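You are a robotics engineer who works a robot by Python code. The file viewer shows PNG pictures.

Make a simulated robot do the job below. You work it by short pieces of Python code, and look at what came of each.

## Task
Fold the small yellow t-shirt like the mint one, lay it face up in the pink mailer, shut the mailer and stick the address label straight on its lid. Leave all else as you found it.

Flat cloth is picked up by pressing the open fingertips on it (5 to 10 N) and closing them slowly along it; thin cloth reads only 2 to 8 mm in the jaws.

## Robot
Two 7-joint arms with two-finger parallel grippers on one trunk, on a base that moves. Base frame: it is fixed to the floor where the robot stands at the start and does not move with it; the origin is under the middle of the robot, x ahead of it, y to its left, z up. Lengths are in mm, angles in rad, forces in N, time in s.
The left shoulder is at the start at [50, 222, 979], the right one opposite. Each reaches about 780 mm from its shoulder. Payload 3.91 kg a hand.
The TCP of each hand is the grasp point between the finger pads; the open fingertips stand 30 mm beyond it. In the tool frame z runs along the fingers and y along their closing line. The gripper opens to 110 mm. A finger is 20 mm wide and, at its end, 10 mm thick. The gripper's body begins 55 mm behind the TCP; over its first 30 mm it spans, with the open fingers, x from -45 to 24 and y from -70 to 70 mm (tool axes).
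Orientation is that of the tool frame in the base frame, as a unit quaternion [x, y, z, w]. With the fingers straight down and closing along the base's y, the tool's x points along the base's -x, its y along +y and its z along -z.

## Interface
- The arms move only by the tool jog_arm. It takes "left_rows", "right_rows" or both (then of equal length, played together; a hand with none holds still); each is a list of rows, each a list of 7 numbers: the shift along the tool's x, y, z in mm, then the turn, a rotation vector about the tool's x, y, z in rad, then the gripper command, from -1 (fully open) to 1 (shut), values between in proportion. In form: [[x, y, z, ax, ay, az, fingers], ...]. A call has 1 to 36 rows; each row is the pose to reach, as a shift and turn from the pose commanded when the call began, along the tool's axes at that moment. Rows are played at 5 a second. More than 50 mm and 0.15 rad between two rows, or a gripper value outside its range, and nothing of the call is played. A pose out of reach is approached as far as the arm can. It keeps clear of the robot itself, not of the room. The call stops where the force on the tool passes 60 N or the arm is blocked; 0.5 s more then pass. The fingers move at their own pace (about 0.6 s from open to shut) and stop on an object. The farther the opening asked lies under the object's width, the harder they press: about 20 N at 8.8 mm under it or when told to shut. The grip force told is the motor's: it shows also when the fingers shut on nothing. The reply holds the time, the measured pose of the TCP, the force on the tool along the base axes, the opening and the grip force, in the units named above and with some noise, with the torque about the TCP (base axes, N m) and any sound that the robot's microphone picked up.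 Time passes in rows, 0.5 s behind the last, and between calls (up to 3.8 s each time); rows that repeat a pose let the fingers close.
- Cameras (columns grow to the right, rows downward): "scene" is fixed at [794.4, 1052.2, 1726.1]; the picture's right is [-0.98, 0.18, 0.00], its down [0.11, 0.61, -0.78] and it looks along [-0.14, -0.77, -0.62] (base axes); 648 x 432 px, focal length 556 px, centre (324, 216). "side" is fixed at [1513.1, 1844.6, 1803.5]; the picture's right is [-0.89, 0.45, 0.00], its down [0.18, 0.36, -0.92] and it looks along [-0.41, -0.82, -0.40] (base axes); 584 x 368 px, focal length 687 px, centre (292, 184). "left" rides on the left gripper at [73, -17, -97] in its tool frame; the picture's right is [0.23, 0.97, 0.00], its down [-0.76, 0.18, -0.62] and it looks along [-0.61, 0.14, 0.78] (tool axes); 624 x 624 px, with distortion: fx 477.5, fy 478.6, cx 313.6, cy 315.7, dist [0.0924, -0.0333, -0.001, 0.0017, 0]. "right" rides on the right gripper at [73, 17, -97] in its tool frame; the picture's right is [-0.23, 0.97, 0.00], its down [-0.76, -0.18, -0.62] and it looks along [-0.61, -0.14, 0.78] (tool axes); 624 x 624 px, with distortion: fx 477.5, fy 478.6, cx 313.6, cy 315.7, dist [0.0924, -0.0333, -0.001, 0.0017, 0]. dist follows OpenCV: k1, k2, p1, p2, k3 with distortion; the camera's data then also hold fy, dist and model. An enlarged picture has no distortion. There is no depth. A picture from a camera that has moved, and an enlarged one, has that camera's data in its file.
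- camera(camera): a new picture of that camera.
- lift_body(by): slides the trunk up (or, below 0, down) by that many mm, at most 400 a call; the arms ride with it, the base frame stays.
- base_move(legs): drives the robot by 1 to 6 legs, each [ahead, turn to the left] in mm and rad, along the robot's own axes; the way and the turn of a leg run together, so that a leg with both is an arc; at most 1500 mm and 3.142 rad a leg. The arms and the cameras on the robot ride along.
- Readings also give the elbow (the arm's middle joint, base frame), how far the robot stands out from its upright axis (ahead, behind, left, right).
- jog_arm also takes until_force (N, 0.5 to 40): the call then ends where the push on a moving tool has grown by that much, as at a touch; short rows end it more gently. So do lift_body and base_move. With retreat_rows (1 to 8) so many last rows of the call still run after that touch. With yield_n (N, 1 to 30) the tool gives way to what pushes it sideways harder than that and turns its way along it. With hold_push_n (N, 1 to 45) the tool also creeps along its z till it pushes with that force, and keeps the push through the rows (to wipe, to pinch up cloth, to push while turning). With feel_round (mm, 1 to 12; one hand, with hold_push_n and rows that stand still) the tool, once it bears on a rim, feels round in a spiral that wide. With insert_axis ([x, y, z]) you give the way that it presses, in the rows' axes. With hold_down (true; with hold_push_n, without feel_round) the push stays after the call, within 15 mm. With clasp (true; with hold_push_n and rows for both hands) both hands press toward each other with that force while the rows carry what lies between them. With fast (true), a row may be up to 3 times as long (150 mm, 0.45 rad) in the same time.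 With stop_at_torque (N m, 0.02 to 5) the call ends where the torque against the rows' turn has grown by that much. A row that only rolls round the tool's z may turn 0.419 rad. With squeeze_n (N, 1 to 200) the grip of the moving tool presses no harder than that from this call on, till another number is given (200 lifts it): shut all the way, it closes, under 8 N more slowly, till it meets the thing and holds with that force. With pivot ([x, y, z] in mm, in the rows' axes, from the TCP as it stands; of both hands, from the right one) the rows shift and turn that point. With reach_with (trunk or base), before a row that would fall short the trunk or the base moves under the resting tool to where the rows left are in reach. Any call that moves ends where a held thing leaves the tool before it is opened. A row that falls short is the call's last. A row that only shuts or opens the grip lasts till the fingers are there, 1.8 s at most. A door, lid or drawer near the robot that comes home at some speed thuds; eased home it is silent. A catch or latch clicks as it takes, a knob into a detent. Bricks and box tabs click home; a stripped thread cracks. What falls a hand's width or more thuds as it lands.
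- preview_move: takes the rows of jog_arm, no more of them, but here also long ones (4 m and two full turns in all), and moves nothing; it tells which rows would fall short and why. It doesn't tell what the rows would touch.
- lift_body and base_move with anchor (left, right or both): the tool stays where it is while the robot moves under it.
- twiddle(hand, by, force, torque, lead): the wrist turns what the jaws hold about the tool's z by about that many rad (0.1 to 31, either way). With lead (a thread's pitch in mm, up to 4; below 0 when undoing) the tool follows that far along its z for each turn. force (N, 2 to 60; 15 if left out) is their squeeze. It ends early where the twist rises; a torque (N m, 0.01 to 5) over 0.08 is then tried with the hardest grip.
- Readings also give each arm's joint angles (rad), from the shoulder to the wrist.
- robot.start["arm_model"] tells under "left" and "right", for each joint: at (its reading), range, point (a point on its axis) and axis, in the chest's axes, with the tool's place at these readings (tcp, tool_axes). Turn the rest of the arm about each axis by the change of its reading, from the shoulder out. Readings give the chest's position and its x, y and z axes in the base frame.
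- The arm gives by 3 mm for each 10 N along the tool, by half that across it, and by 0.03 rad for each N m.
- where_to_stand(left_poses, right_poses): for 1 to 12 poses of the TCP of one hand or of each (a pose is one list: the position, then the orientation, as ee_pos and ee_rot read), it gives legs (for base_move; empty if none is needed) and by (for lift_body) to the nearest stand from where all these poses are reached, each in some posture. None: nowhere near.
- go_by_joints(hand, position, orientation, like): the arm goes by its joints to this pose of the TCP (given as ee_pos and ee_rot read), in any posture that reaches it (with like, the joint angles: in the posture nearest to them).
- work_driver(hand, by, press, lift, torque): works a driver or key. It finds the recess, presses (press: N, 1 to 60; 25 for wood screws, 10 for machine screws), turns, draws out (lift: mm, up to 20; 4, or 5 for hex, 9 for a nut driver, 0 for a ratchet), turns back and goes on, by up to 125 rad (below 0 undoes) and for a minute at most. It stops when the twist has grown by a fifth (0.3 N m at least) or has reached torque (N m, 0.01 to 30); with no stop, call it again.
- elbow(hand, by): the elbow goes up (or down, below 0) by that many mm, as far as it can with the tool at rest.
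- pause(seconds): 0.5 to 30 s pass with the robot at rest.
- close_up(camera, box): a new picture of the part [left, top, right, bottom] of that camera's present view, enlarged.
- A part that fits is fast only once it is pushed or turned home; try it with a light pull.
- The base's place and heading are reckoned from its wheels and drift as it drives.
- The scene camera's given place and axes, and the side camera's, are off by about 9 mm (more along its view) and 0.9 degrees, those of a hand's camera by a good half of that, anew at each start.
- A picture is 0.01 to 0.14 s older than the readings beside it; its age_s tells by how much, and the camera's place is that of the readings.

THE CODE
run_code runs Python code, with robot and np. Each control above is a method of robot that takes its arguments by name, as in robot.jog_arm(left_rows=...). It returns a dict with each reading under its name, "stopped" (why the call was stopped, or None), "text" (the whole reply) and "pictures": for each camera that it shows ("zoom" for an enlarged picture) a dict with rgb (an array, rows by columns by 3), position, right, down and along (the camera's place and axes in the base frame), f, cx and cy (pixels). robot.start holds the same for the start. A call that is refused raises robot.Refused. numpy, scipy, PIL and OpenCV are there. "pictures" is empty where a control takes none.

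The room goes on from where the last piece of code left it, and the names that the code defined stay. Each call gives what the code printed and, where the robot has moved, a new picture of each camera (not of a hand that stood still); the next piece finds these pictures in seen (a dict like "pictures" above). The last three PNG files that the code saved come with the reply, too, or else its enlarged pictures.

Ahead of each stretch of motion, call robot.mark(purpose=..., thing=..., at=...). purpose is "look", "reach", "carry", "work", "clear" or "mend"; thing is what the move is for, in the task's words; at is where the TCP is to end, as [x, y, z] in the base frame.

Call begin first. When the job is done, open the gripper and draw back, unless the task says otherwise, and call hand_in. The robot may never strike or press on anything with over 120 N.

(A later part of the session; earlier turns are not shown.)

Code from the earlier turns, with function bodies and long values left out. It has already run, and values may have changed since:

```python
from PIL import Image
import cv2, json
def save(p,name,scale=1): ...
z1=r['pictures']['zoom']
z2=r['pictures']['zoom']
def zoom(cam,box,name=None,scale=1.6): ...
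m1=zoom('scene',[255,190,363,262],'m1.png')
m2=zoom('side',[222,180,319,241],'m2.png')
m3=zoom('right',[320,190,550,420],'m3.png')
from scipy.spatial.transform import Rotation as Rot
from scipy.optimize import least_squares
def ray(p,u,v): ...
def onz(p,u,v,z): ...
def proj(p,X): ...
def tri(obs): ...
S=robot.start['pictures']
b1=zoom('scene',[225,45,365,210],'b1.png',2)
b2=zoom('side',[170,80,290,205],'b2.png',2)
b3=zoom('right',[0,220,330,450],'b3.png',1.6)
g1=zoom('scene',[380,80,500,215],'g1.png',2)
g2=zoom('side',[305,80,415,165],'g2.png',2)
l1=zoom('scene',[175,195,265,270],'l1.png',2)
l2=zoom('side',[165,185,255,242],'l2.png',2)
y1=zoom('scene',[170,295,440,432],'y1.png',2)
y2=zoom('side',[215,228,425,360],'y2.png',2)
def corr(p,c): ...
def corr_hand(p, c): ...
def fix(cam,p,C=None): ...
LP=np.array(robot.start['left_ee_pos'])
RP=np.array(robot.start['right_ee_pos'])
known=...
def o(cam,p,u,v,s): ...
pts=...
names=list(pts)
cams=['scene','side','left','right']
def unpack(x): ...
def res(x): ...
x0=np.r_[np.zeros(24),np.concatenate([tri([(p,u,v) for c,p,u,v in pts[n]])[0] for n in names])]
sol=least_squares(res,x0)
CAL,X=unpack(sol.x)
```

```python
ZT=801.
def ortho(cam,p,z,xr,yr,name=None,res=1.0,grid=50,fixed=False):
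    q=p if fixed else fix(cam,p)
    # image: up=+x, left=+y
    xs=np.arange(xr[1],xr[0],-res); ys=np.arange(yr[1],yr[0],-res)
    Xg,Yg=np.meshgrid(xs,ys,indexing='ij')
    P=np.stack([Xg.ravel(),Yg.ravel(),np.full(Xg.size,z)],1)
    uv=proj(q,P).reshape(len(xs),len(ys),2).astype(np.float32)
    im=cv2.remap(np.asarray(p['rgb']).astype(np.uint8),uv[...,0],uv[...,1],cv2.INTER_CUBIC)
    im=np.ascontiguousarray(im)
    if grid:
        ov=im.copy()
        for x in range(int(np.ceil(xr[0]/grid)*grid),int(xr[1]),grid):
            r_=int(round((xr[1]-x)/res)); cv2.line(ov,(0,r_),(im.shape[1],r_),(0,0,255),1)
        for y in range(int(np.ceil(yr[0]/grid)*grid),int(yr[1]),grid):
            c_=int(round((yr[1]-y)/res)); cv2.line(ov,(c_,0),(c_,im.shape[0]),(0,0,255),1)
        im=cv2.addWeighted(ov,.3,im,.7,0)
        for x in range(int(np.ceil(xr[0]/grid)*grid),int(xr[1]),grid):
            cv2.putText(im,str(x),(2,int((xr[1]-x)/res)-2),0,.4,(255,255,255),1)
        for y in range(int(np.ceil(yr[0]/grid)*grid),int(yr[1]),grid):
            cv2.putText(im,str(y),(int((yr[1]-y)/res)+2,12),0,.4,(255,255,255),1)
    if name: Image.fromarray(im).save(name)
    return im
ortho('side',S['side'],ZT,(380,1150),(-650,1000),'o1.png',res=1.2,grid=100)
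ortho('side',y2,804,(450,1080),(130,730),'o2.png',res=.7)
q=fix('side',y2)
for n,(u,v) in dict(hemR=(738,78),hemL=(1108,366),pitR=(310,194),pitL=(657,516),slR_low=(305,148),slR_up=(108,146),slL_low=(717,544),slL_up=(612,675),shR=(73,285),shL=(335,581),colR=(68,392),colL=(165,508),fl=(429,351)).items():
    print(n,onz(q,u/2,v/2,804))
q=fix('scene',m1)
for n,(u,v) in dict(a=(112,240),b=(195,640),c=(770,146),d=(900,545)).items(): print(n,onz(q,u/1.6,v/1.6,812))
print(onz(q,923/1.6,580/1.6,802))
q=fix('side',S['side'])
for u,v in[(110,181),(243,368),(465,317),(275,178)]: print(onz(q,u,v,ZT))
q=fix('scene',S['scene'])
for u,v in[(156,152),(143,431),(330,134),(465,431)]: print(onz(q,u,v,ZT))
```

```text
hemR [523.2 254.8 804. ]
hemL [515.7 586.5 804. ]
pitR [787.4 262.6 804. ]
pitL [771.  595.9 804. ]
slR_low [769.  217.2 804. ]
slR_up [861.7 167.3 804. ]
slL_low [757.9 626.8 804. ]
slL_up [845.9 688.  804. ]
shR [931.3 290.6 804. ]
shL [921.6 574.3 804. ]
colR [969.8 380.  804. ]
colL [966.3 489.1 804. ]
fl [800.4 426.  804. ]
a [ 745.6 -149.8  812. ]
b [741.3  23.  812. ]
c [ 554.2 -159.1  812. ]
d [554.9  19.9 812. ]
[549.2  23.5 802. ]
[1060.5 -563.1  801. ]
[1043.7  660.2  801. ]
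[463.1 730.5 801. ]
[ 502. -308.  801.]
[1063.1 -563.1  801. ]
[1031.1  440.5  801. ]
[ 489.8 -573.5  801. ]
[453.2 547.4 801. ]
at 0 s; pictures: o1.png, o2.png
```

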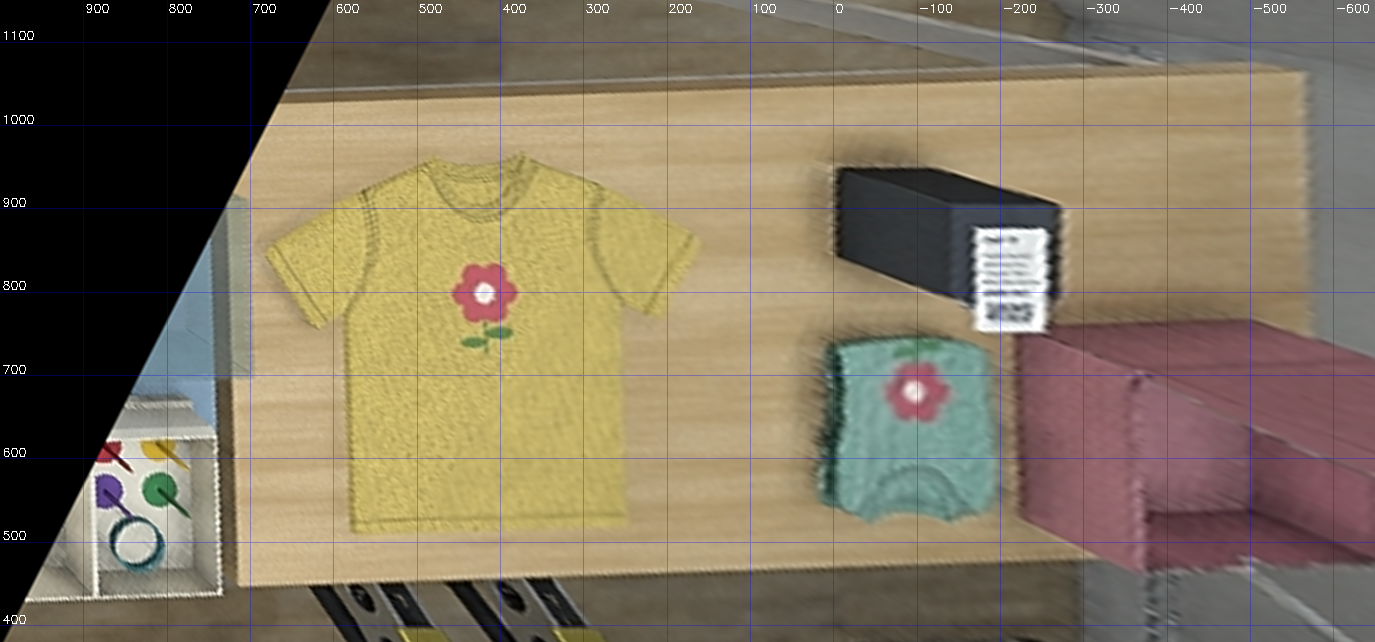

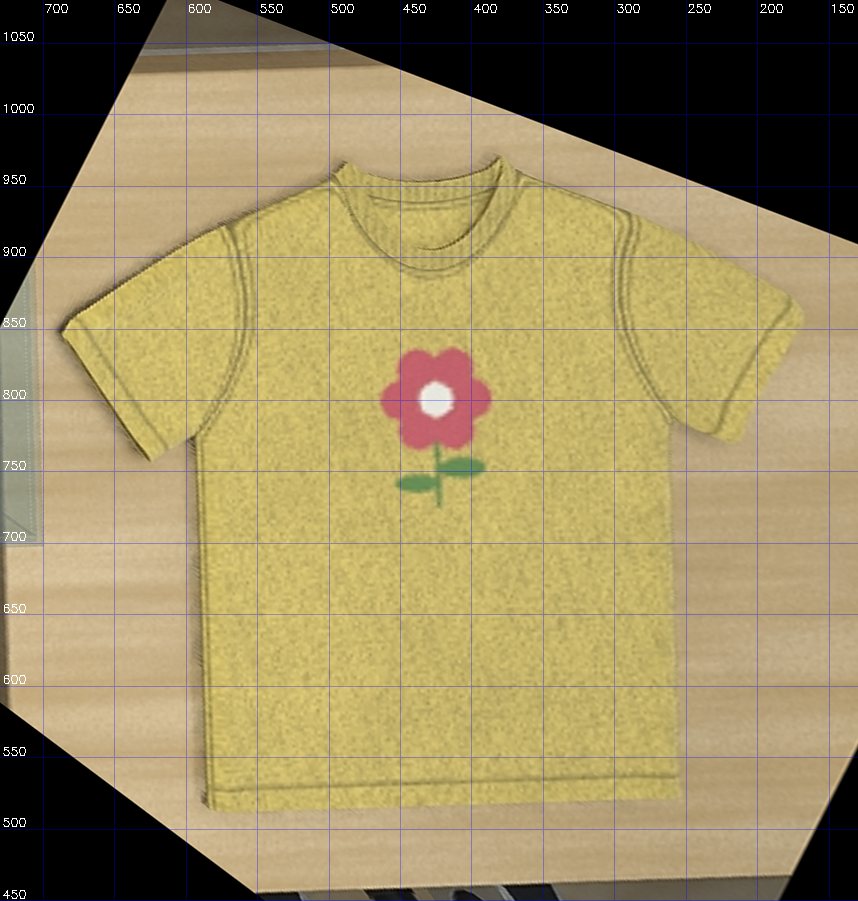

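```python
r1=zoom('scene',[400,130,648,432],'r1.png',2)
r2=zoom('side',[340,100,584,368],'r2.png',2)
r3=zoom('side',[60,160,330,368],'r3.png',2)
```

```text
at 0 s; pictures: r1.png, r2.png, r3.png
```

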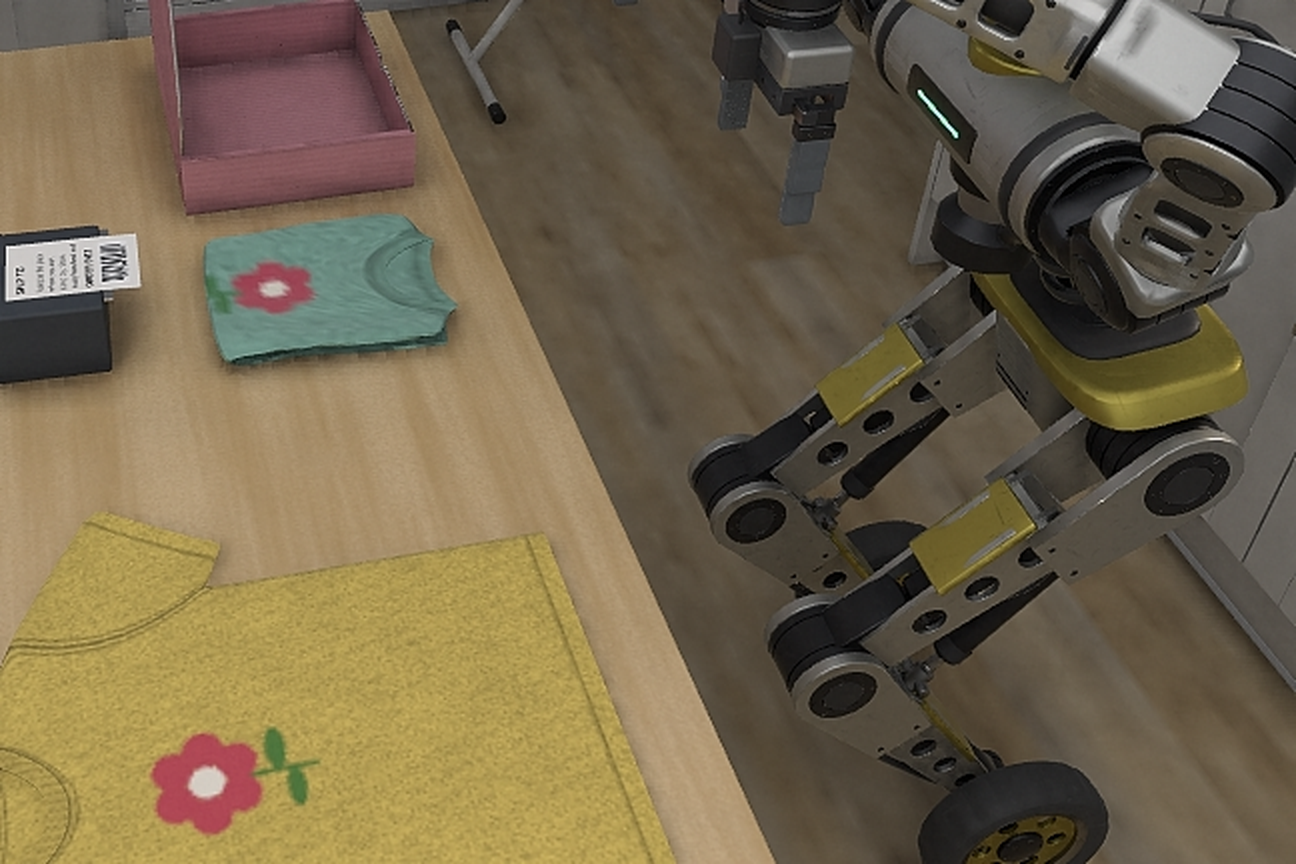

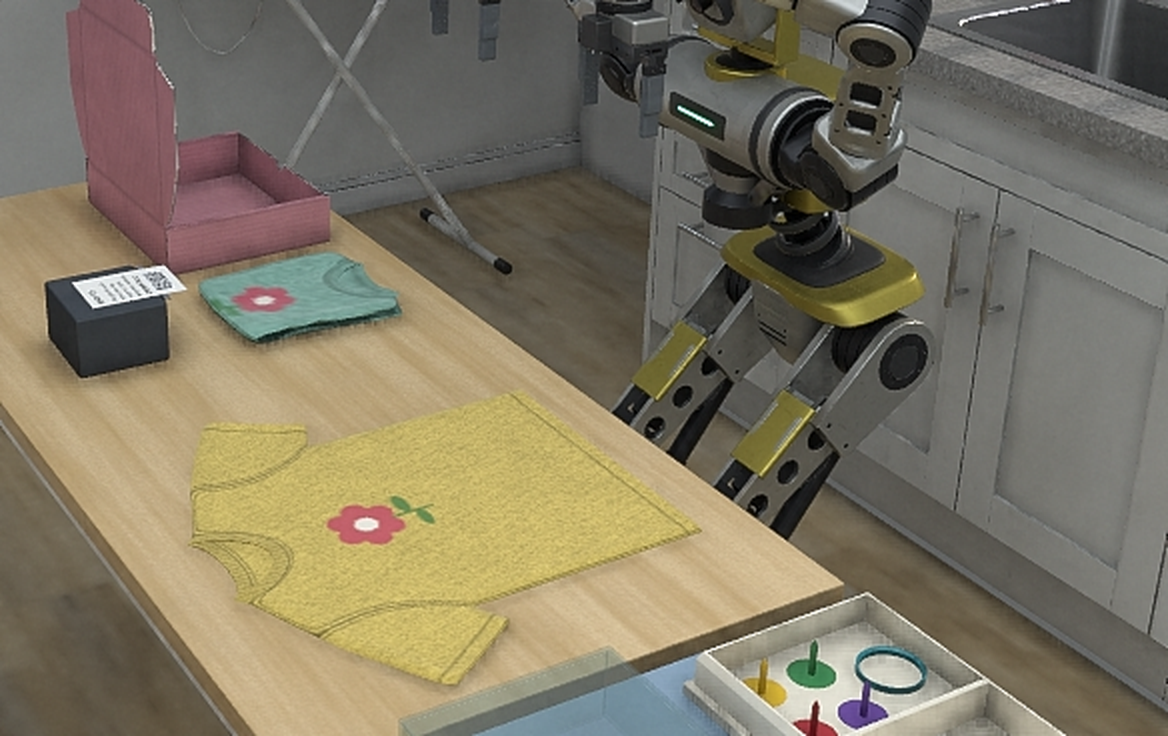

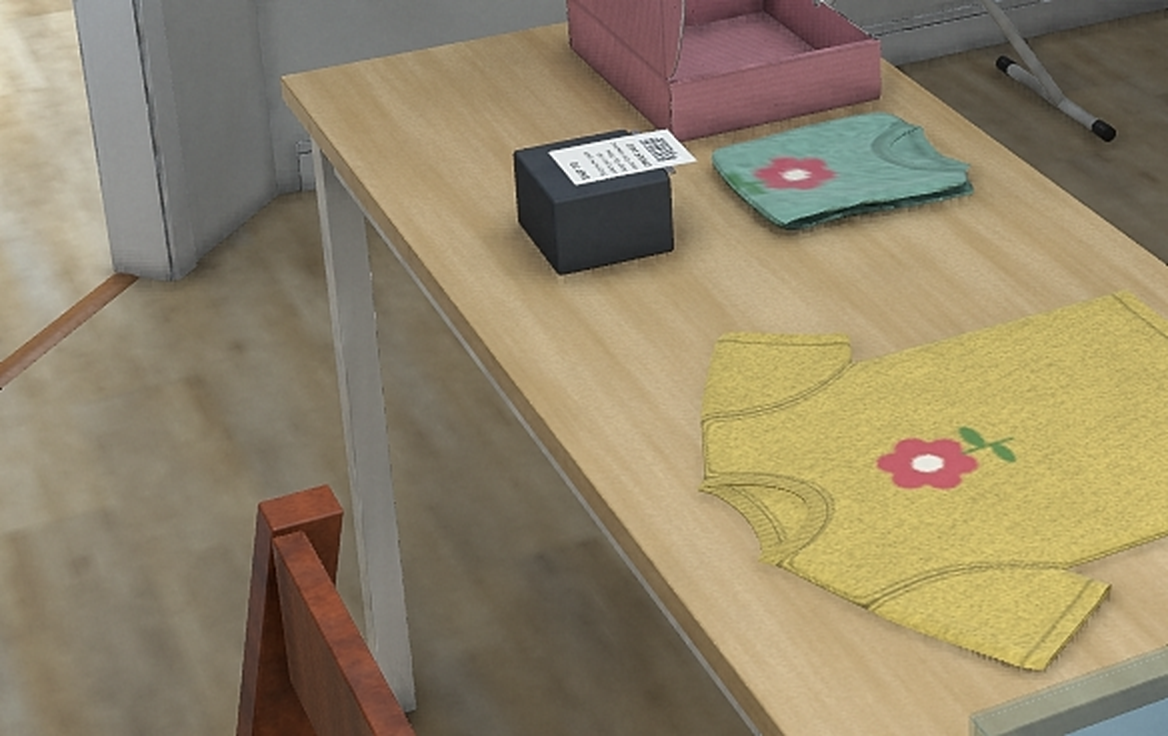

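```python
def T2(a,b): return tri([(fix('scene',a[0]),a[1]/2,a[2]/2),(fix('side',b[0]),b[1]/2,b[2]/2)])
print('LED',T2((r1,937,114),(r2,696,116)))
print('hip L',T2((r1,1192,477),(r2,903,360)))
print('thigh plate',T2((r1,945,593),(r2,760,476)))
print('pelvis corner',T2((r1,1105,427),(r2,842,327)))
q=fix('scene',r1)
def ony(p,u,v,y):
    o_,d=ray(p,u,v); return o_+d*(y-o_[1])/d[1]
def onx(p,u,v,x):
    o_,d=ray(p,u,v); return o_+d*(x-o_[0])/d[0]
print('knee',ony(q,842/2,692/2,165),ony(q,793/2,690/2,165))
print('wheel',ony(q,1025/2,845/2,230))
q=fix('side',r2)
print('cabinet base',onz(q,1100/2,650/2,0),onz(q,830/2,490/2,0),'ironing foot',onz(q,503/2,268/2,10),onz(q,425/2,215/2,10))
q=fix('side',r3); print('far leg foot',onz(q,400/2,710/2,0))
print('near leg foot R',onz(fix('right',S['right']),162,92,0),'L',onz(fix('left',S['left']),512,95,0),onz(fix('left',S['left']),560,105,0))
AM=robot.start['arm_model']
def fk(h,qv):
    m=AM[h]; R=np.eye(3); t=np.zeros(3); pts_=[]
    for i in range(7):
        a=np.array(m['axis'][i]); a=a/np.linalg.norm(a); p=np.array(m['point'][i])
        pts_.append(R@p+t)
        Ri=Rot.from_rotvec(a*(qv[i]-m['at'][i])).as_matrix()
        t=t+R@(p-Ri@p); R=R@Ri
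    return R@np.array(m['tcp'])+t, R@np.array(m['tool_axes']).T, pts_
print(fk('left',robot.start['left_joint angles'])[:2])
import inspect
print([a for a in dir(robot) if not a.startswith('_')])
```

```text
LED (array([116.7,   5.7, 980.5]), [0.3, 0.3])
hip L (array([-144.5,  154.3,  637.3]), [1.8, 1.8])
thigh plate (array([ 75.6, 149.3, 514.2]), [3.2, 3.2])
pelvis corner (array([-50.8, 132. , 697.9]), [1.1, 1.1])
knee [164.  165.  398.7] [218.7 165.  415.3]
wheel [-62.5 230.  161.9]
cabinet base [-641.6  147.3    0. ] [-576.6 -430.9    0. ] ironing foot [ -531.9 -1525.3    10. ] [ -521.4 -1880.8    10. ]
far leg foot [1021.5 -516.     0. ]
near leg foot R [ 521.5 -527.1    0. ] L [489.9 681.4   0. ] [487.2 799.2   0. ]
(array([360.2, 183. , 124.2]), array([[-1.,  0., -0.],
       [ 0.,  1.,  0.],
       [ 0.,  0., -1.]]))
['Refused', 'start']
at 0 s; pictures: none, as the robot has not moved
```

```python
from scipy.spatial.transform import Slerp
from scipy.interpolate import PchipInterpolator, CubicSpline
R0=np.diag([-1.,1,-1])
def Rz(a): return Rot.from_rotvec([0,0,a]).as_matrix()
def Ry(a): return Rot.from_rotvec([0,a,0]).as_matrix()
def Rx(a): return Rot.from_rotvec([a,0,0]).as_matrix()
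D=np.pi/180
def ori(yaw=0,fwd=0,left=0):
    "fingers down, yawed; then leaned so that they point forward (+x) by fwd deg and to the left (+y) by left deg"
    return Rx(left*D)@Ry(-fwd*D)@Rz(yaw*D)@R0
def ik(h,P,R,base,zc,q0=None,w=0.02):
    Rb=Rz(base[2]); Pc=Rb.T@(np.array(P,float)-[base[0],base[1],zc]); Rc=Rb.T@R
    m=AM[h]; lo,hi=np.array(m['range']).T; q0=np.array(m['at'] if q0 is None else q0)
    def f(q):
        p,r,_=fk(h,q); return np.r_[(p-Pc)/100,Rot.from_matrix(r@Rc.T).as_rotvec(),w*0.1*(q-q0)]
    s=least_squares(f,np.clip(q0,lo+.03,hi-.03),bounds=(lo+.02,hi-.02))
    p,r,pp=fk(h,s.x)
    return s.x,float(np.linalg.norm(p-Pc)),float(np.linalg.norm(Rot.from_matrix(r@Rc.T).as_rotvec())),Rb@pp[3]+[base[0],base[1],zc]
def chk(h,seq,base,zc,q=None):
    for P,R in seq:
        q,e,er,el=ik(h,P,R,base,zc,q)
        print(h,np.array(P,float),'err %.1f %.2f'%(e,er),np.round(q,2).tolist(),'elbow',el)
    return q
B=(290,270,0.026)
qL=chk('left',[((905,343,833),ori(1.5,10))],B,979)
qR=chk('right',[((550,333,833),ori(1.5,0))],B,979)
qL=chk('left',[((880,400,1100),ori(10,25)),((850,470,1170),ori(50,25)),((860,500,1170),ori(90,30)),((730,500,980),ori(90,40)),((610,500,830),ori(90,45)),((880,430,833),ori(90,0)),((650,430,845),ori(90,30))],B,1160,qL)
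qR=chk('right',[((560,300,1100),ori(10,0)),((650,190,1170),ori(50,15)),((860,145,1170),ori(90,30)),((730,145,980),ori(90,40)),((610,145,830),ori(90,45)),((830,145,833),ori(90,0)),((720,145,845),ori(90,30))],B,1160,qR)
```

```text
left [905. 343. 833.] err 0.0 0.00 [1.89, -0.02, -2.28, 0.75, 2.23, -1.23, 0.6] elbow [ 620.7  479.1 1060.8]
right [550. 333. 833.] err 0.0 0.00 [2.51, -0.14, -2.09, 1.99, 2.47, -0.82, 1.49] elbow [ 524.9  113.3 1208.6]
left [ 880.  400. 1100.] err 0.0 0.00 [2.26, 0.25, -2.36, 1.32, 2.09, -0.97, 0.95] elbow [ 566.6  558.1 1335.5]
left [ 850.  470. 1170.] err 0.0 0.00 [2.49, 0.39, -2.47, 1.41, 2.23, -1.03, 1.47] elbow [ 513.4  599.1 1373.8]
left [ 860.  500. 1170.] err 0.0 0.00 [2.53, 0.44, -2.55, 1.45, 2.19, -0.92, 2.14] elbow [ 502.8  614.2 1374.4]
left [730. 500. 980.] err 0.0 0.00 [1.82, 1.08, -1.99, 2.3, 0.82, -1.15, 2.98] elbow [ 481.2  751.2 1190.7]
left [610. 500. 830.] err 0.0 0.00 [0.18, 1.15, -1.08, 2.43, -0.16, -1.2, 2.98] elbow [ 361.   758.  1024.9]
left [880. 430. 833.] err 0.0 0.00 [1.08, 0.08, -0.72, 0.67, 0.66, -1.59, 1.9] elbow [ 603.1  511.2 1032.1]
left [650. 430. 845.] err 0.0 0.00 [0.2, 0.59, -0.72, 2.3, 0.19, -1.65, 2.45] elbow [394.7 650.1 913.5]
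right [ 560.  300. 1100.] err 0.0 0.00 [2.58, 0.1, -1.99, 1.98, 2.52, -1.09, 1.25] elbow [ 510.7   41.4 1408.3]
right [ 650.  190. 1170.] err 0.0 0.00 [2.62, 0.5, -2.03, 2.0, 2.19, -1.31, 0.4] elbow [ 490.6  -74.4 1389.5]
right [ 860.  145. 1170.] err 0.0 0.00 [2.33, 0.43, -2.14, 1.45, 1.85, -1.15, -0.65] elbow [ 556.9  -55.  1343.1]
right [730. 145. 980.] err 0.0 0.00 [2.0, 0.66, -2.16, 2.28, 0.87, -1.2, 0.28] elbow [ 578.6 -113.  1251.7]
right [610. 145. 830.] err 0.0 0.00 [1.42, 0.47, -2.41, 2.38, 0.14, -1.64, 0.76] elbow [ 614.9  -66.2 1103.4]
right [830. 145. 833.] err 0.0 0.00 [1.29, 0.4, -1.56, 1.16, 1.38, -1.37, -0.78] elbow [ 618.8  -42.6 1082.9]
right [720. 145. 845.] err 0.0 0.00 [1.09, 0.74, -1.58, 2.08, 0.57, -1.38, -0.1] elbow [ 556.1 -132.2 1051.4]
at 0 s; pictures: none, as the robot has not moved
```

```python
ST={'last':robot.start}
CMD={}; GR={'left':110.,'right':110.}
def meas(h,r=None):
    r=r or ST['last']; return np.array(r[h+'_ee_pos'],float),Rot.from_quat(r[h+'_ee_rot']).as_matrix()
def sync(hs=('left','right')):
    for h in hs: CMD[h]=meas(h)
sync()
def show(r):
    ST['last']={**ST['last'],**r}
    print('t',r.get('time'),'stopped:',r.get('stopped'))
    for h in('left','right'):
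        if h+'_ee_pos' in r:
            print(h,np.array(r[h+'_ee_pos']),'F',np.array(r[h+'_wrist_force']),'w',r[h+'_grip_width'],'gf',r[h+'_gripper_force'],'q',np.round(r[h+'_joint angles'],2).tolist())
    skip=('time','left_','right_','trunk travel','stands out','chest axes')
    for l in r['text'].split('\n'):
        if not l.startswith(skip) or 'mean' in l: print('  |',l)
    return r
def gcmd(w): return float(np.clip(1-2*w/110.,-1,1))
def torows(h,poses):
    P0,Rc=CMD[h]
    return [list(map(float,np.r_[Rc.T@(np.array(P,float)-P0),Rot.from_matrix(Rc.T@R).as_rotvec(),gcmd(w)])) for P,R,w in poses]
def plan(wps,step=35,astep=0.12,ease=True,nmin=1,n=None,lin=False):
    """wps: {hand:[(P,R,w),...]} same count; smooth path from the commanded pose through them"""
    hs=list(wps); K={h:[(CMD[h][0],CMD[h][1],GR[h])]+[(np.array(P,float),R,w) for P,R,w in wps[h]] for h in hs}
    m=len(K[hs[0]]); seg=[]
    for i in range(m-1):
        seg.append(max(max(np.linalg.norm(K[h][i+1][0]-K[h][i][0])/step,np.linalg.norm(Rot.from_matrix(K[h][i][1].T@K[h][i+1][1]).as_rotvec())/astep,0.3) for h in hs))
    t=np.r_[0,np.cumsum(seg)]
    N=n or max(nmin,int(np.ceil(t[-1]*(1.15 if ease else 1))))
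    while True:
        s=np.arange(1,N+1)/N
        if ease and N>3:
            v=np.minimum(1,np.minimum(np.arange(1,N+1),np.arange(N,0,-1))/2.5); s=np.cumsum(v)/v.sum()
        tt=np.clip(s*t[-1],0,t[-1]); out={}; ok=True
        for h in hs:
            Ps=np.array([k[0] for k in K[h]])
            Pi=np.stack([np.interp(tt,t,Ps[:,j]) for j in range(3)],1) if (lin or m==2) else PchipInterpolator(t,Ps)(tt)
            Ri=Slerp(t,Rot.from_matrix([k[1] for k in K[h]]))(tt).as_matrix()
            wi=np.interp(tt,t,[k[2] for k in K[h]])
            out[h]=list(zip(Pi,Ri,wi))
            pp=np.vstack([Ps[0],Pi]); rr=[K[h][0][1]]+list(Ri)
            if np.linalg.norm(np.diff(pp,axis=0),axis=1).max()>48 or max(np.linalg.norm(Rot.from_matrix(a.T@b).as_rotvec()) for a,b in zip(rr,rr[1:]))>0.145: ok=False
        if ok: return out
        N+=1
def play(poses,quiet=False,**kw):
    hs=list(poses); N=len(poses[hs[0]]); r=None
    nch=int(np.ceil(N/36)); sz=int(np.ceil(N/nch))
    for i in range(0,N,sz):
        args={h+'_rows':torows(h,poses[h][i:i+sz]) for h in hs}
        r=robot.jog_arm(**args,**kw); ST['last']={**ST['last'],**r}
        for h in hs:
            P,R,w=poses[h][min(i+sz,N)-1]; GR[h]=w
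            Pm,Rm=meas(h)
            if r['stopped'] or 'hold_push_n' in kw or 'yield_n' in kw or np.linalg.norm(Pm-P)>8: CMD[h]=(Pm,Rm)
            else: CMD[h]=(np.array(P,float),R)
        if r['stopped']: break
    if not quiet: show(r)
    return r
def prev(poses):
    hs=list(poses); N=len(poses[hs[0]]); idx=np.unique(np.linspace(0,N-1,min(N,36)).round().astype(int))
    r=robot.preview_move(**{h+'_rows':torows(h,[poses[h][i] for i in idx]) for h in hs}); print('rows',N,r['text'])
def drive_sim(p,legs):
    x,y,a=p
    for d,t in legs:
        if abs(t)<1e-6: x+=d*np.cos(a); y+=d*np.sin(a)
        else: x+=d/t*(np.sin(a+t)-np.sin(a)); y+=-d/t*(np.cos(a+t)-np.cos(a)); a+=t
    return np.array([x,y,a])
p0=robot.start['robot x, y, heading']; tgt=np.array([290,270,0.026])
s=least_squares(lambda v:(drive_sim(p0,[[60,v[0]],[v[1],0],[60,v[2]]])-tgt)*[1,1,300],[.8,280,-.8]).x
legs=[[60,float(s[0])],[float(s[1]),0],[60,float(s[2])]]; print(legs)
robot.mark(purpose='reach',thing='yellow t-shirt',at=[648,462,1103])
r=show(robot.base_move(legs=legs)); sync()
```

```text
[[60, 0.8740459264177934], [289.1551353444119, 0], [60, -0.8420459264177934]]
t 6.5 stopped: None
left [ 644.3  462.6 1103.3] F [ 0.7 -0.7  1.2] w 110.1 gf 0.0 q [2.74, 0.59, -2.13, 1.57, 2.48, -1.8, 0.8]
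right [ 670.2  143.7 1102.8] F [-0.9  0.3 -1.9] w 110.1 gf 0.1 q [2.67, 0.45, -2.09, 1.46, 2.5, -1.77, 0.84]
  | robot x, y, heading: [285.8, 271.4, 0.022]
  | chest position: [287.9, 272.0, 979.3]
at 7 s; pictures: scene, right, left, side
```

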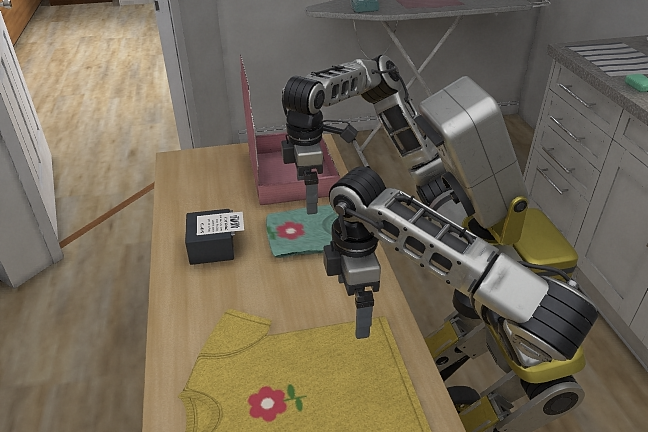

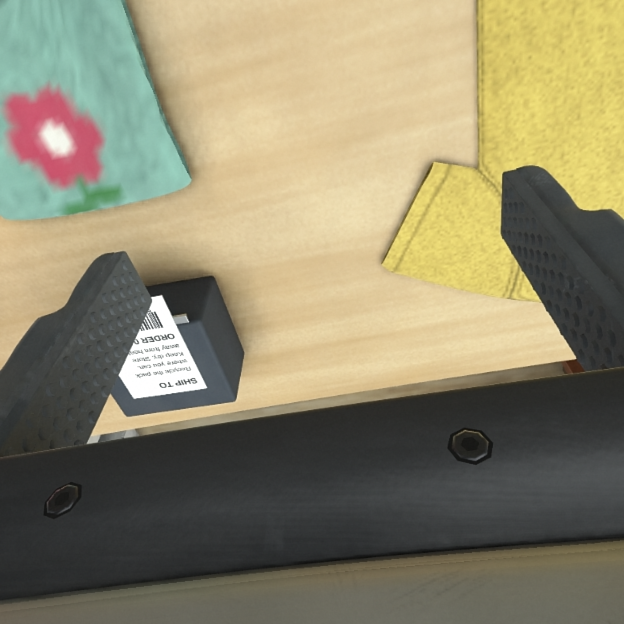

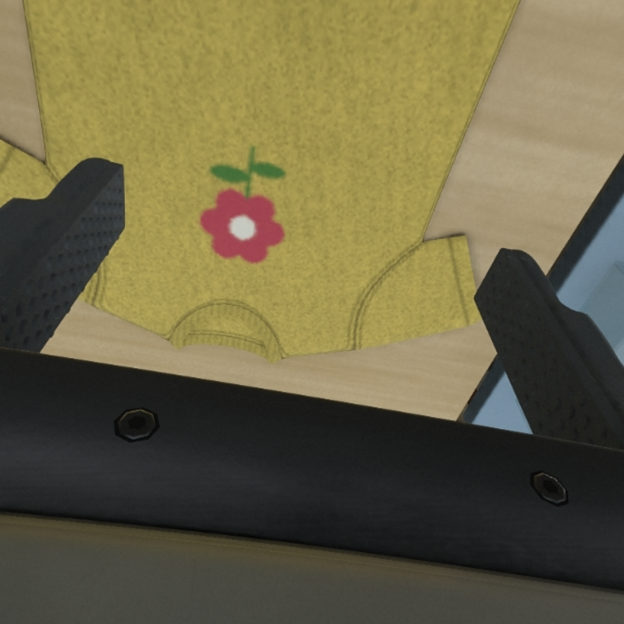

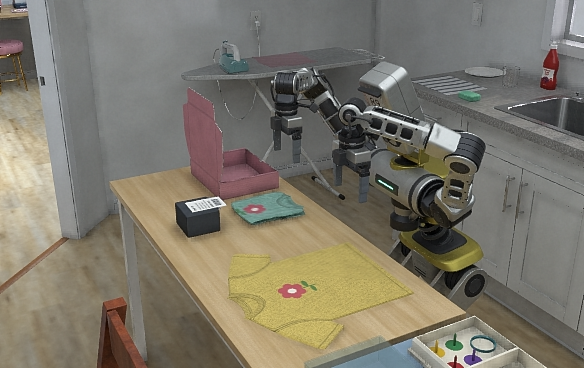

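```python
A1=dict(seen)
qL=fix('left',seen['left']); qR=fix('right',seen['right'])
for n,(u,v) in dict(fl=(242,227),stem=(253,147),pitR=(46,164),pitL=(424,241),slL_low=(466,235),slL_up=(476,322),shL=(354,349),colR=(177,350),colL=(279,362)).items(): print(n,onz(qL,u,v,804))
for n,(u,v) in dict(slR_low=(434,163),slR_up=(383,266),pitR=(478,168)).items(): print(n,onz(qR,u,v,804))
print('lab2',onz(qR,204,388,876),'lab1',onz(qR,135,398,876),'lab3',onz(qR,162,296,876))
ortho('left',seen['left'],804,(500,1050),(130,730),'o1.png',res=.7)
g1=zoom('scene',[280,150,400,345],'g1.png',2)
g2=zoom('side',[265,120,385,210],'g2.png',2)
def marktips(cam,p,n,s=2,hs=('left','right')):
    im=cv2.imread(n)
    for h in hs:
        P,R=meas(h); w=ST['last'][h+'_grip_width']/2
        for sy in(-1,1):
            for dx in(-10,10):
                for dy in (w,w+10):
                    u,v=proj(fix(cam,p),o2w(P+R@[dx,sy*dy,30]))[0]*s
                    cv2.circle(im,(int(round(u)),int(round(v))),2,(0,0,255),-1)
    cv2.imwrite(n,im)
def o2w(P): return np.array(P,float)
marktips('scene',g1,'g1.png');marktips('side',g2,'g2.png')
```

```text
fl [795.6 433.  804. ]
stem [721.2 430.7 804. ]
pitR [780. 268. 804.]
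pitL [768.  601.2 804. ]
slL_low [752.9 636.1 804. ]
slL_up [846.  692.3 804. ]
shL [915.5 578.8 804. ]
colR [965.9 386.8 804. ]
colL [956.2 501.2 804. ]
slR_low [767.9 226.7 804. ]
slR_up [859.9 173.9 804. ]
pitR [780.2 262.2 804. ]
lab2 [917.  -17.5 876. ] lab1 [916.1 -88.6 876. ] lab3 [803.8 -13.1 876. ]
at 7 s; pictures: o1.png, g1.png, g2.png
```

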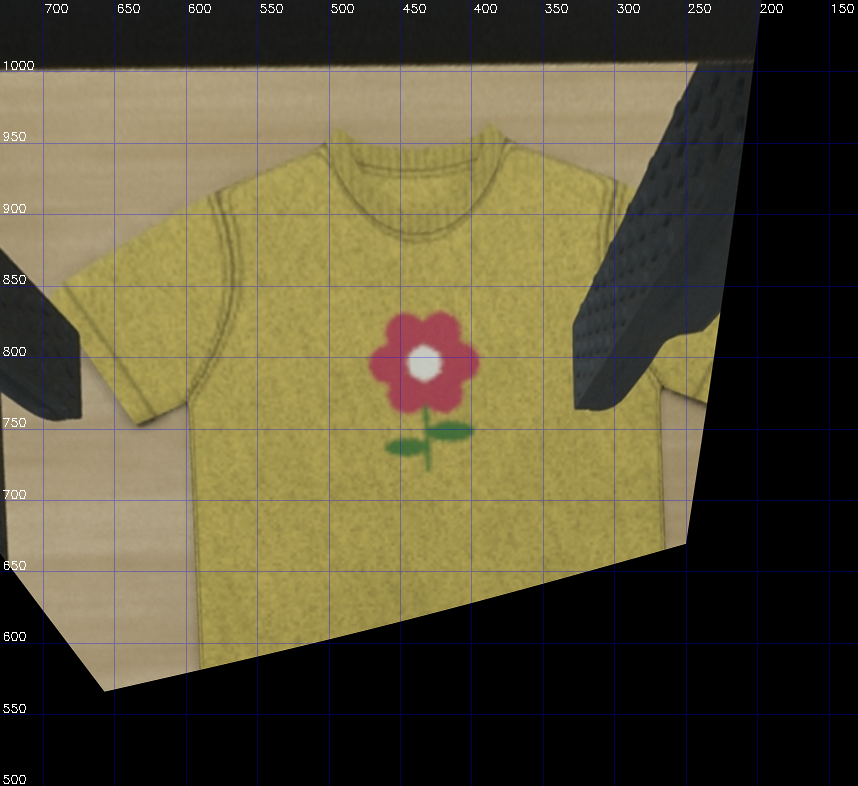

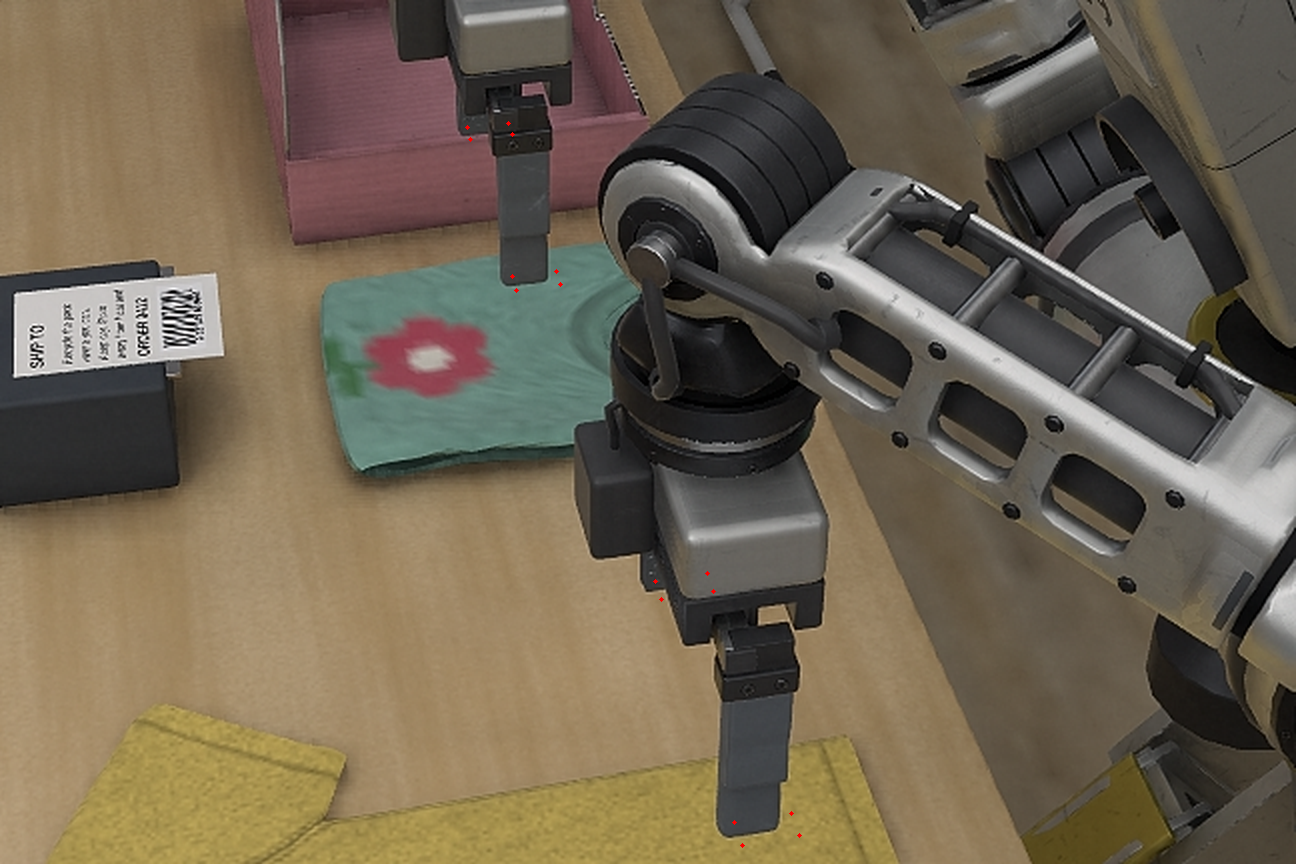

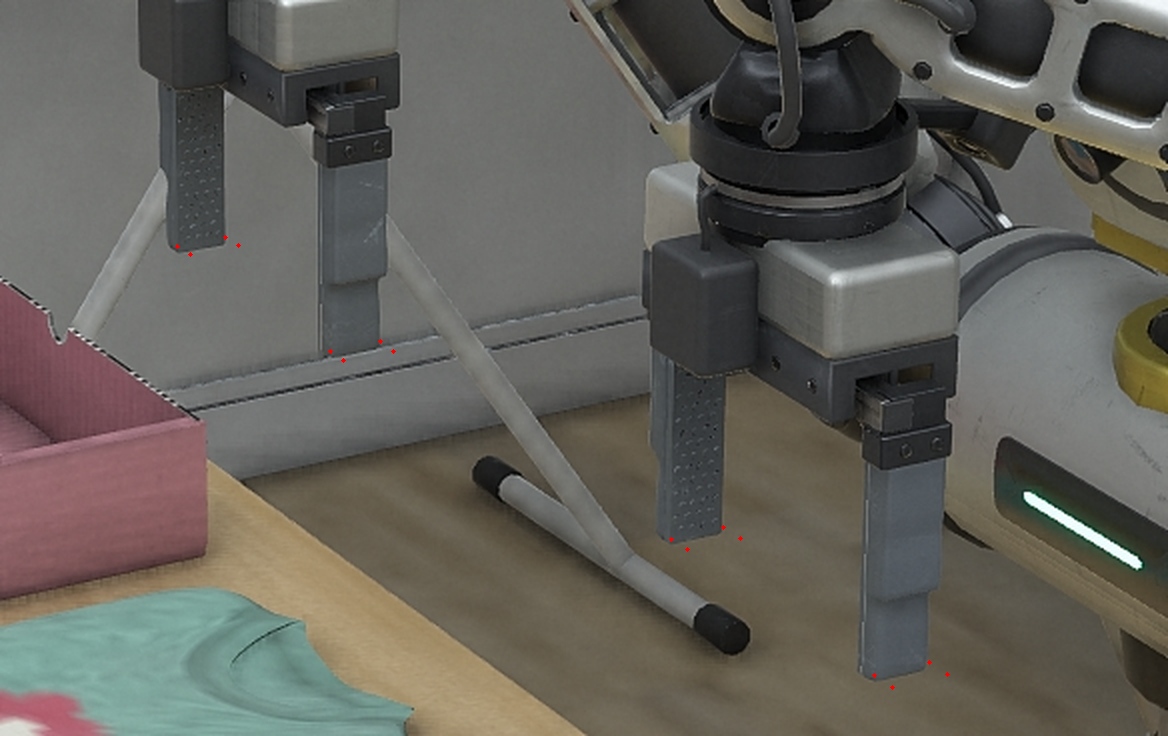

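```python
ODO=np.array([-5.8,4.3,0.0]); OC=np.array([750.,0,0])
def w2o(P): return Rz(ODO[2])@(np.array(P,float)-OC)+OC+[ODO[0],ODO[1],0]
def fix(cam,p,C=None):
    C=C or CAL
    if cam in('scene','side'):
        q=corr(p,C[cam]); q['position']=w2o(q['position'])
        for k in('right','down','along'): q[k]=Rz(ODO[2])@q[k]
        return q
    return corr_hand(p,C[cam])
SA=0.032
def sh(u,v,z=0): return np.array([513.7,425.5,0])+Rz(SA)@[u,v,0]+[0,0,z]
def tcp_from_tip(Ptip,R): return np.array(Ptip,float)-R@[0,0,30]
RL=Rz(SA)@ori(0,8); RR=Rz(SA)@ori(0,0)
PL=tcp_from_tip(sh(388,-87,814),RL); PR=tcp_from_tip(sh(32,-87,813),RR)
print(PL,PR)
pp=plan({'left':[(PL+[-25,10,70],RL,46),(PL,RL,46)],'right':[(PR+[5,-25,70],RR,46),(PR,RR,46)]},step=38)
prev(pp)
```

```text
[900.1 350.8 843.7] [548.5 339.6 843. ]
rows 12 every row is in reach
at 7 s; pictures: scene, side
```

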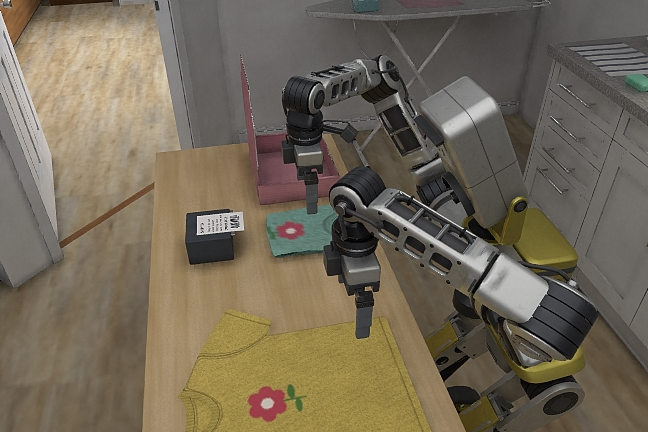

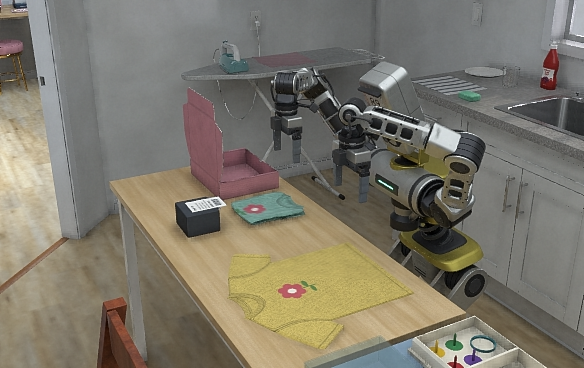

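```python
robot.mark(purpose='reach',thing='yellow t-shirt',at=[float(v) for v in PL])
r=play(pp)
```

```text
t 9.4 stopped: None
left [900.2 350.3 843.6] F [ 0.1 -2.3  0.1] w 47.1 gf 0.0 q [1.86, 0.01, -2.14, 0.72, 2.11, -1.33, 0.61]
right [548.1 339.3 842.6] F [ 0.6  0.2 -0.9] w 47.1 gf 0.0 q [2.38, -0.08, -1.98, 1.96, 2.29, -0.96, 1.61]
  | left joints allow a turn about the tool's z of: [3.665, -2.443]
  | right joints allow a turn about the tool's z of: [1.745, -4.887]
  | robot x, y, heading: [285.9, 271.4, 0.022]
  | chest position: [287.7, 271.8, 980.0]
at 9 s; pictures: scene, right, left, side
```

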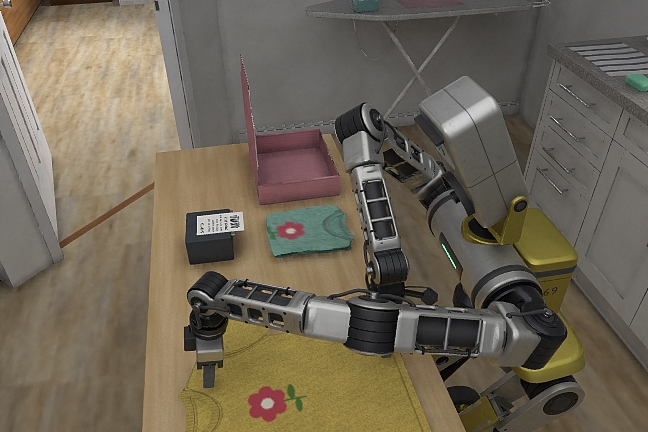

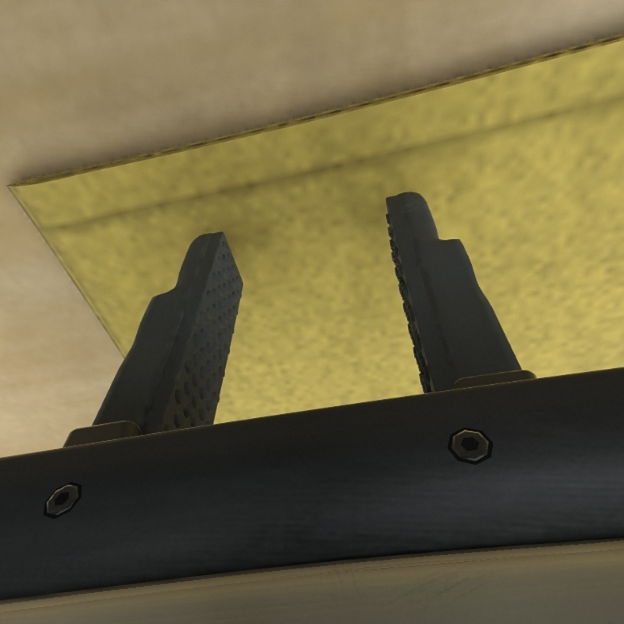

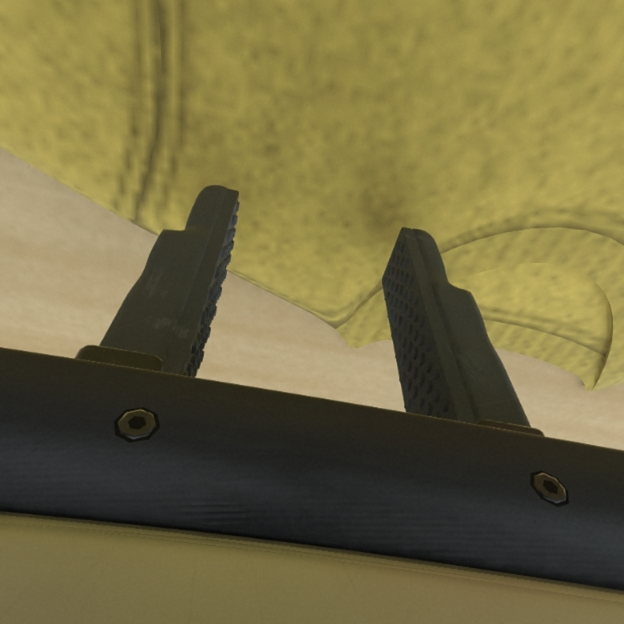

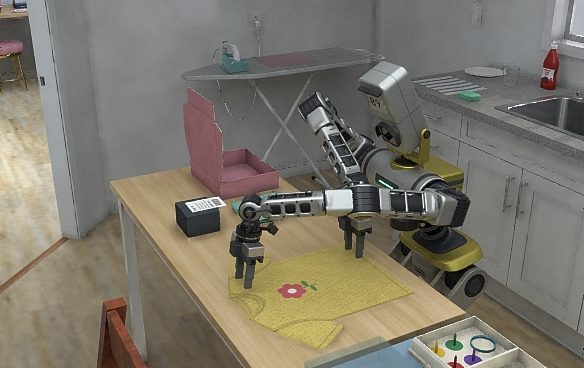

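```python
print(onz(fix('right',seen['right']),8,186,803),onz(fix('right',seen['right']),623,38,803))
def pinch(hs,F=7,nwait=7,nclose=10,w1=0):
    poses={}
    for h in hs:
        P,R=CMD[h]; w0=GR[h]
        poses[h]=[(P,R,w0)]*nwait+[(P,R,w0+(w1-w0)*(i+1)/nclose) for i in range(nclose)]+[(P,R,w1)]*2
    return play(poses,hold_push_n=F)
robot.mark(purpose='work',thing='yellow t-shirt',at=[901,351,833])
r=pinch(('left','right'))
```

```text
[516.9 254.1 803. ] [512.1 423.4 803. ]
t 18.4 stopped: None
left [901.9 350.6 831.9] F [ 0.6 -1.5  6.7] w 6.9 gf 5.5 q [1.84, 0.01, -2.13, 0.72, 2.08, -1.31, 0.61]
right [548.5 339.7 832.3] F [-0.9  0.7  6.5] w 3.6 gf 20.7 q [2.36, -0.09, -2.0, 1.97, 2.26, -0.93, 1.63]
  | left_mean force: [0.41, -0.88, 6.05]
  | right_mean force: [-0.58, 0.28, 6.2]
  | left joints allow a turn about the tool's z of: [3.665, -2.443]
  | right joints allow a turn about the tool's z of: [1.745, -4.887]
  | robot x, y, heading: [285.9, 271.4, 0.022]
  | chest position: [287.1, 271.7, 980.0]
at 18 s; pictures: scene, right, left, side
```

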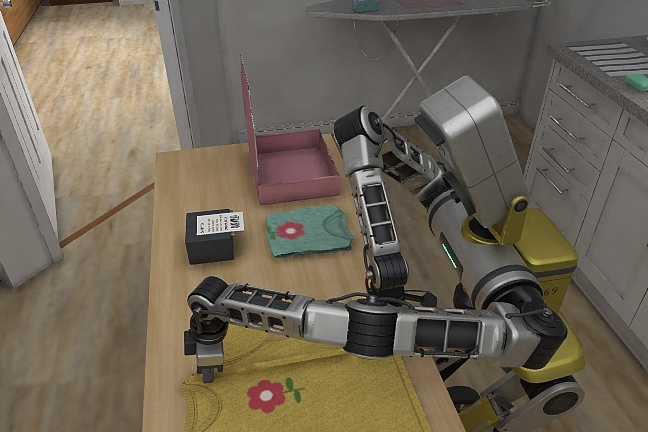

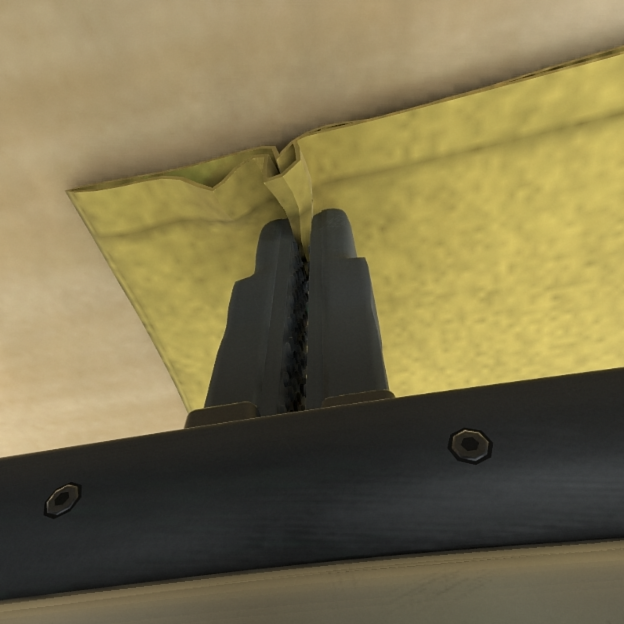

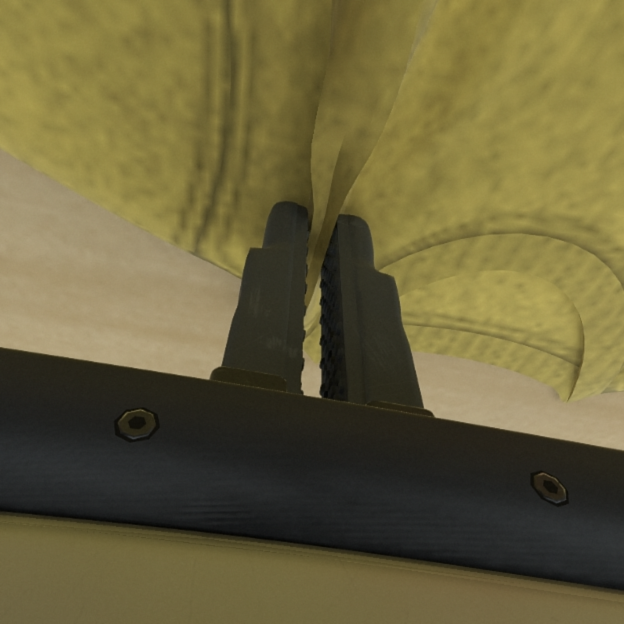

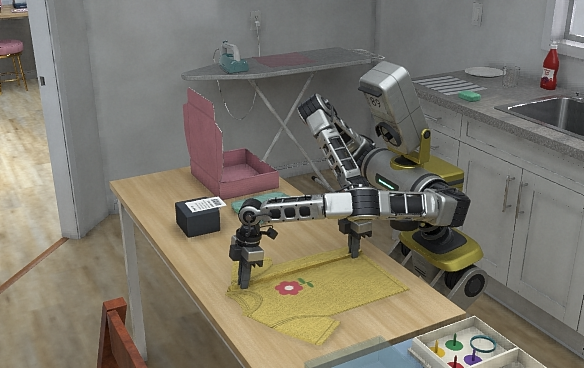

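```python
p=zoom('right',[160,110,380,330],'a.png',1.5)
p=zoom('left',[210,130,430,350],'b.png',1.5)
p=zoom('side',[215,228,425,360],'c.png',2)
print(robot.camera(camera='left')['text'])
```

```text
taken
at 18 s; pictures: a.png, b.png, c.png
```

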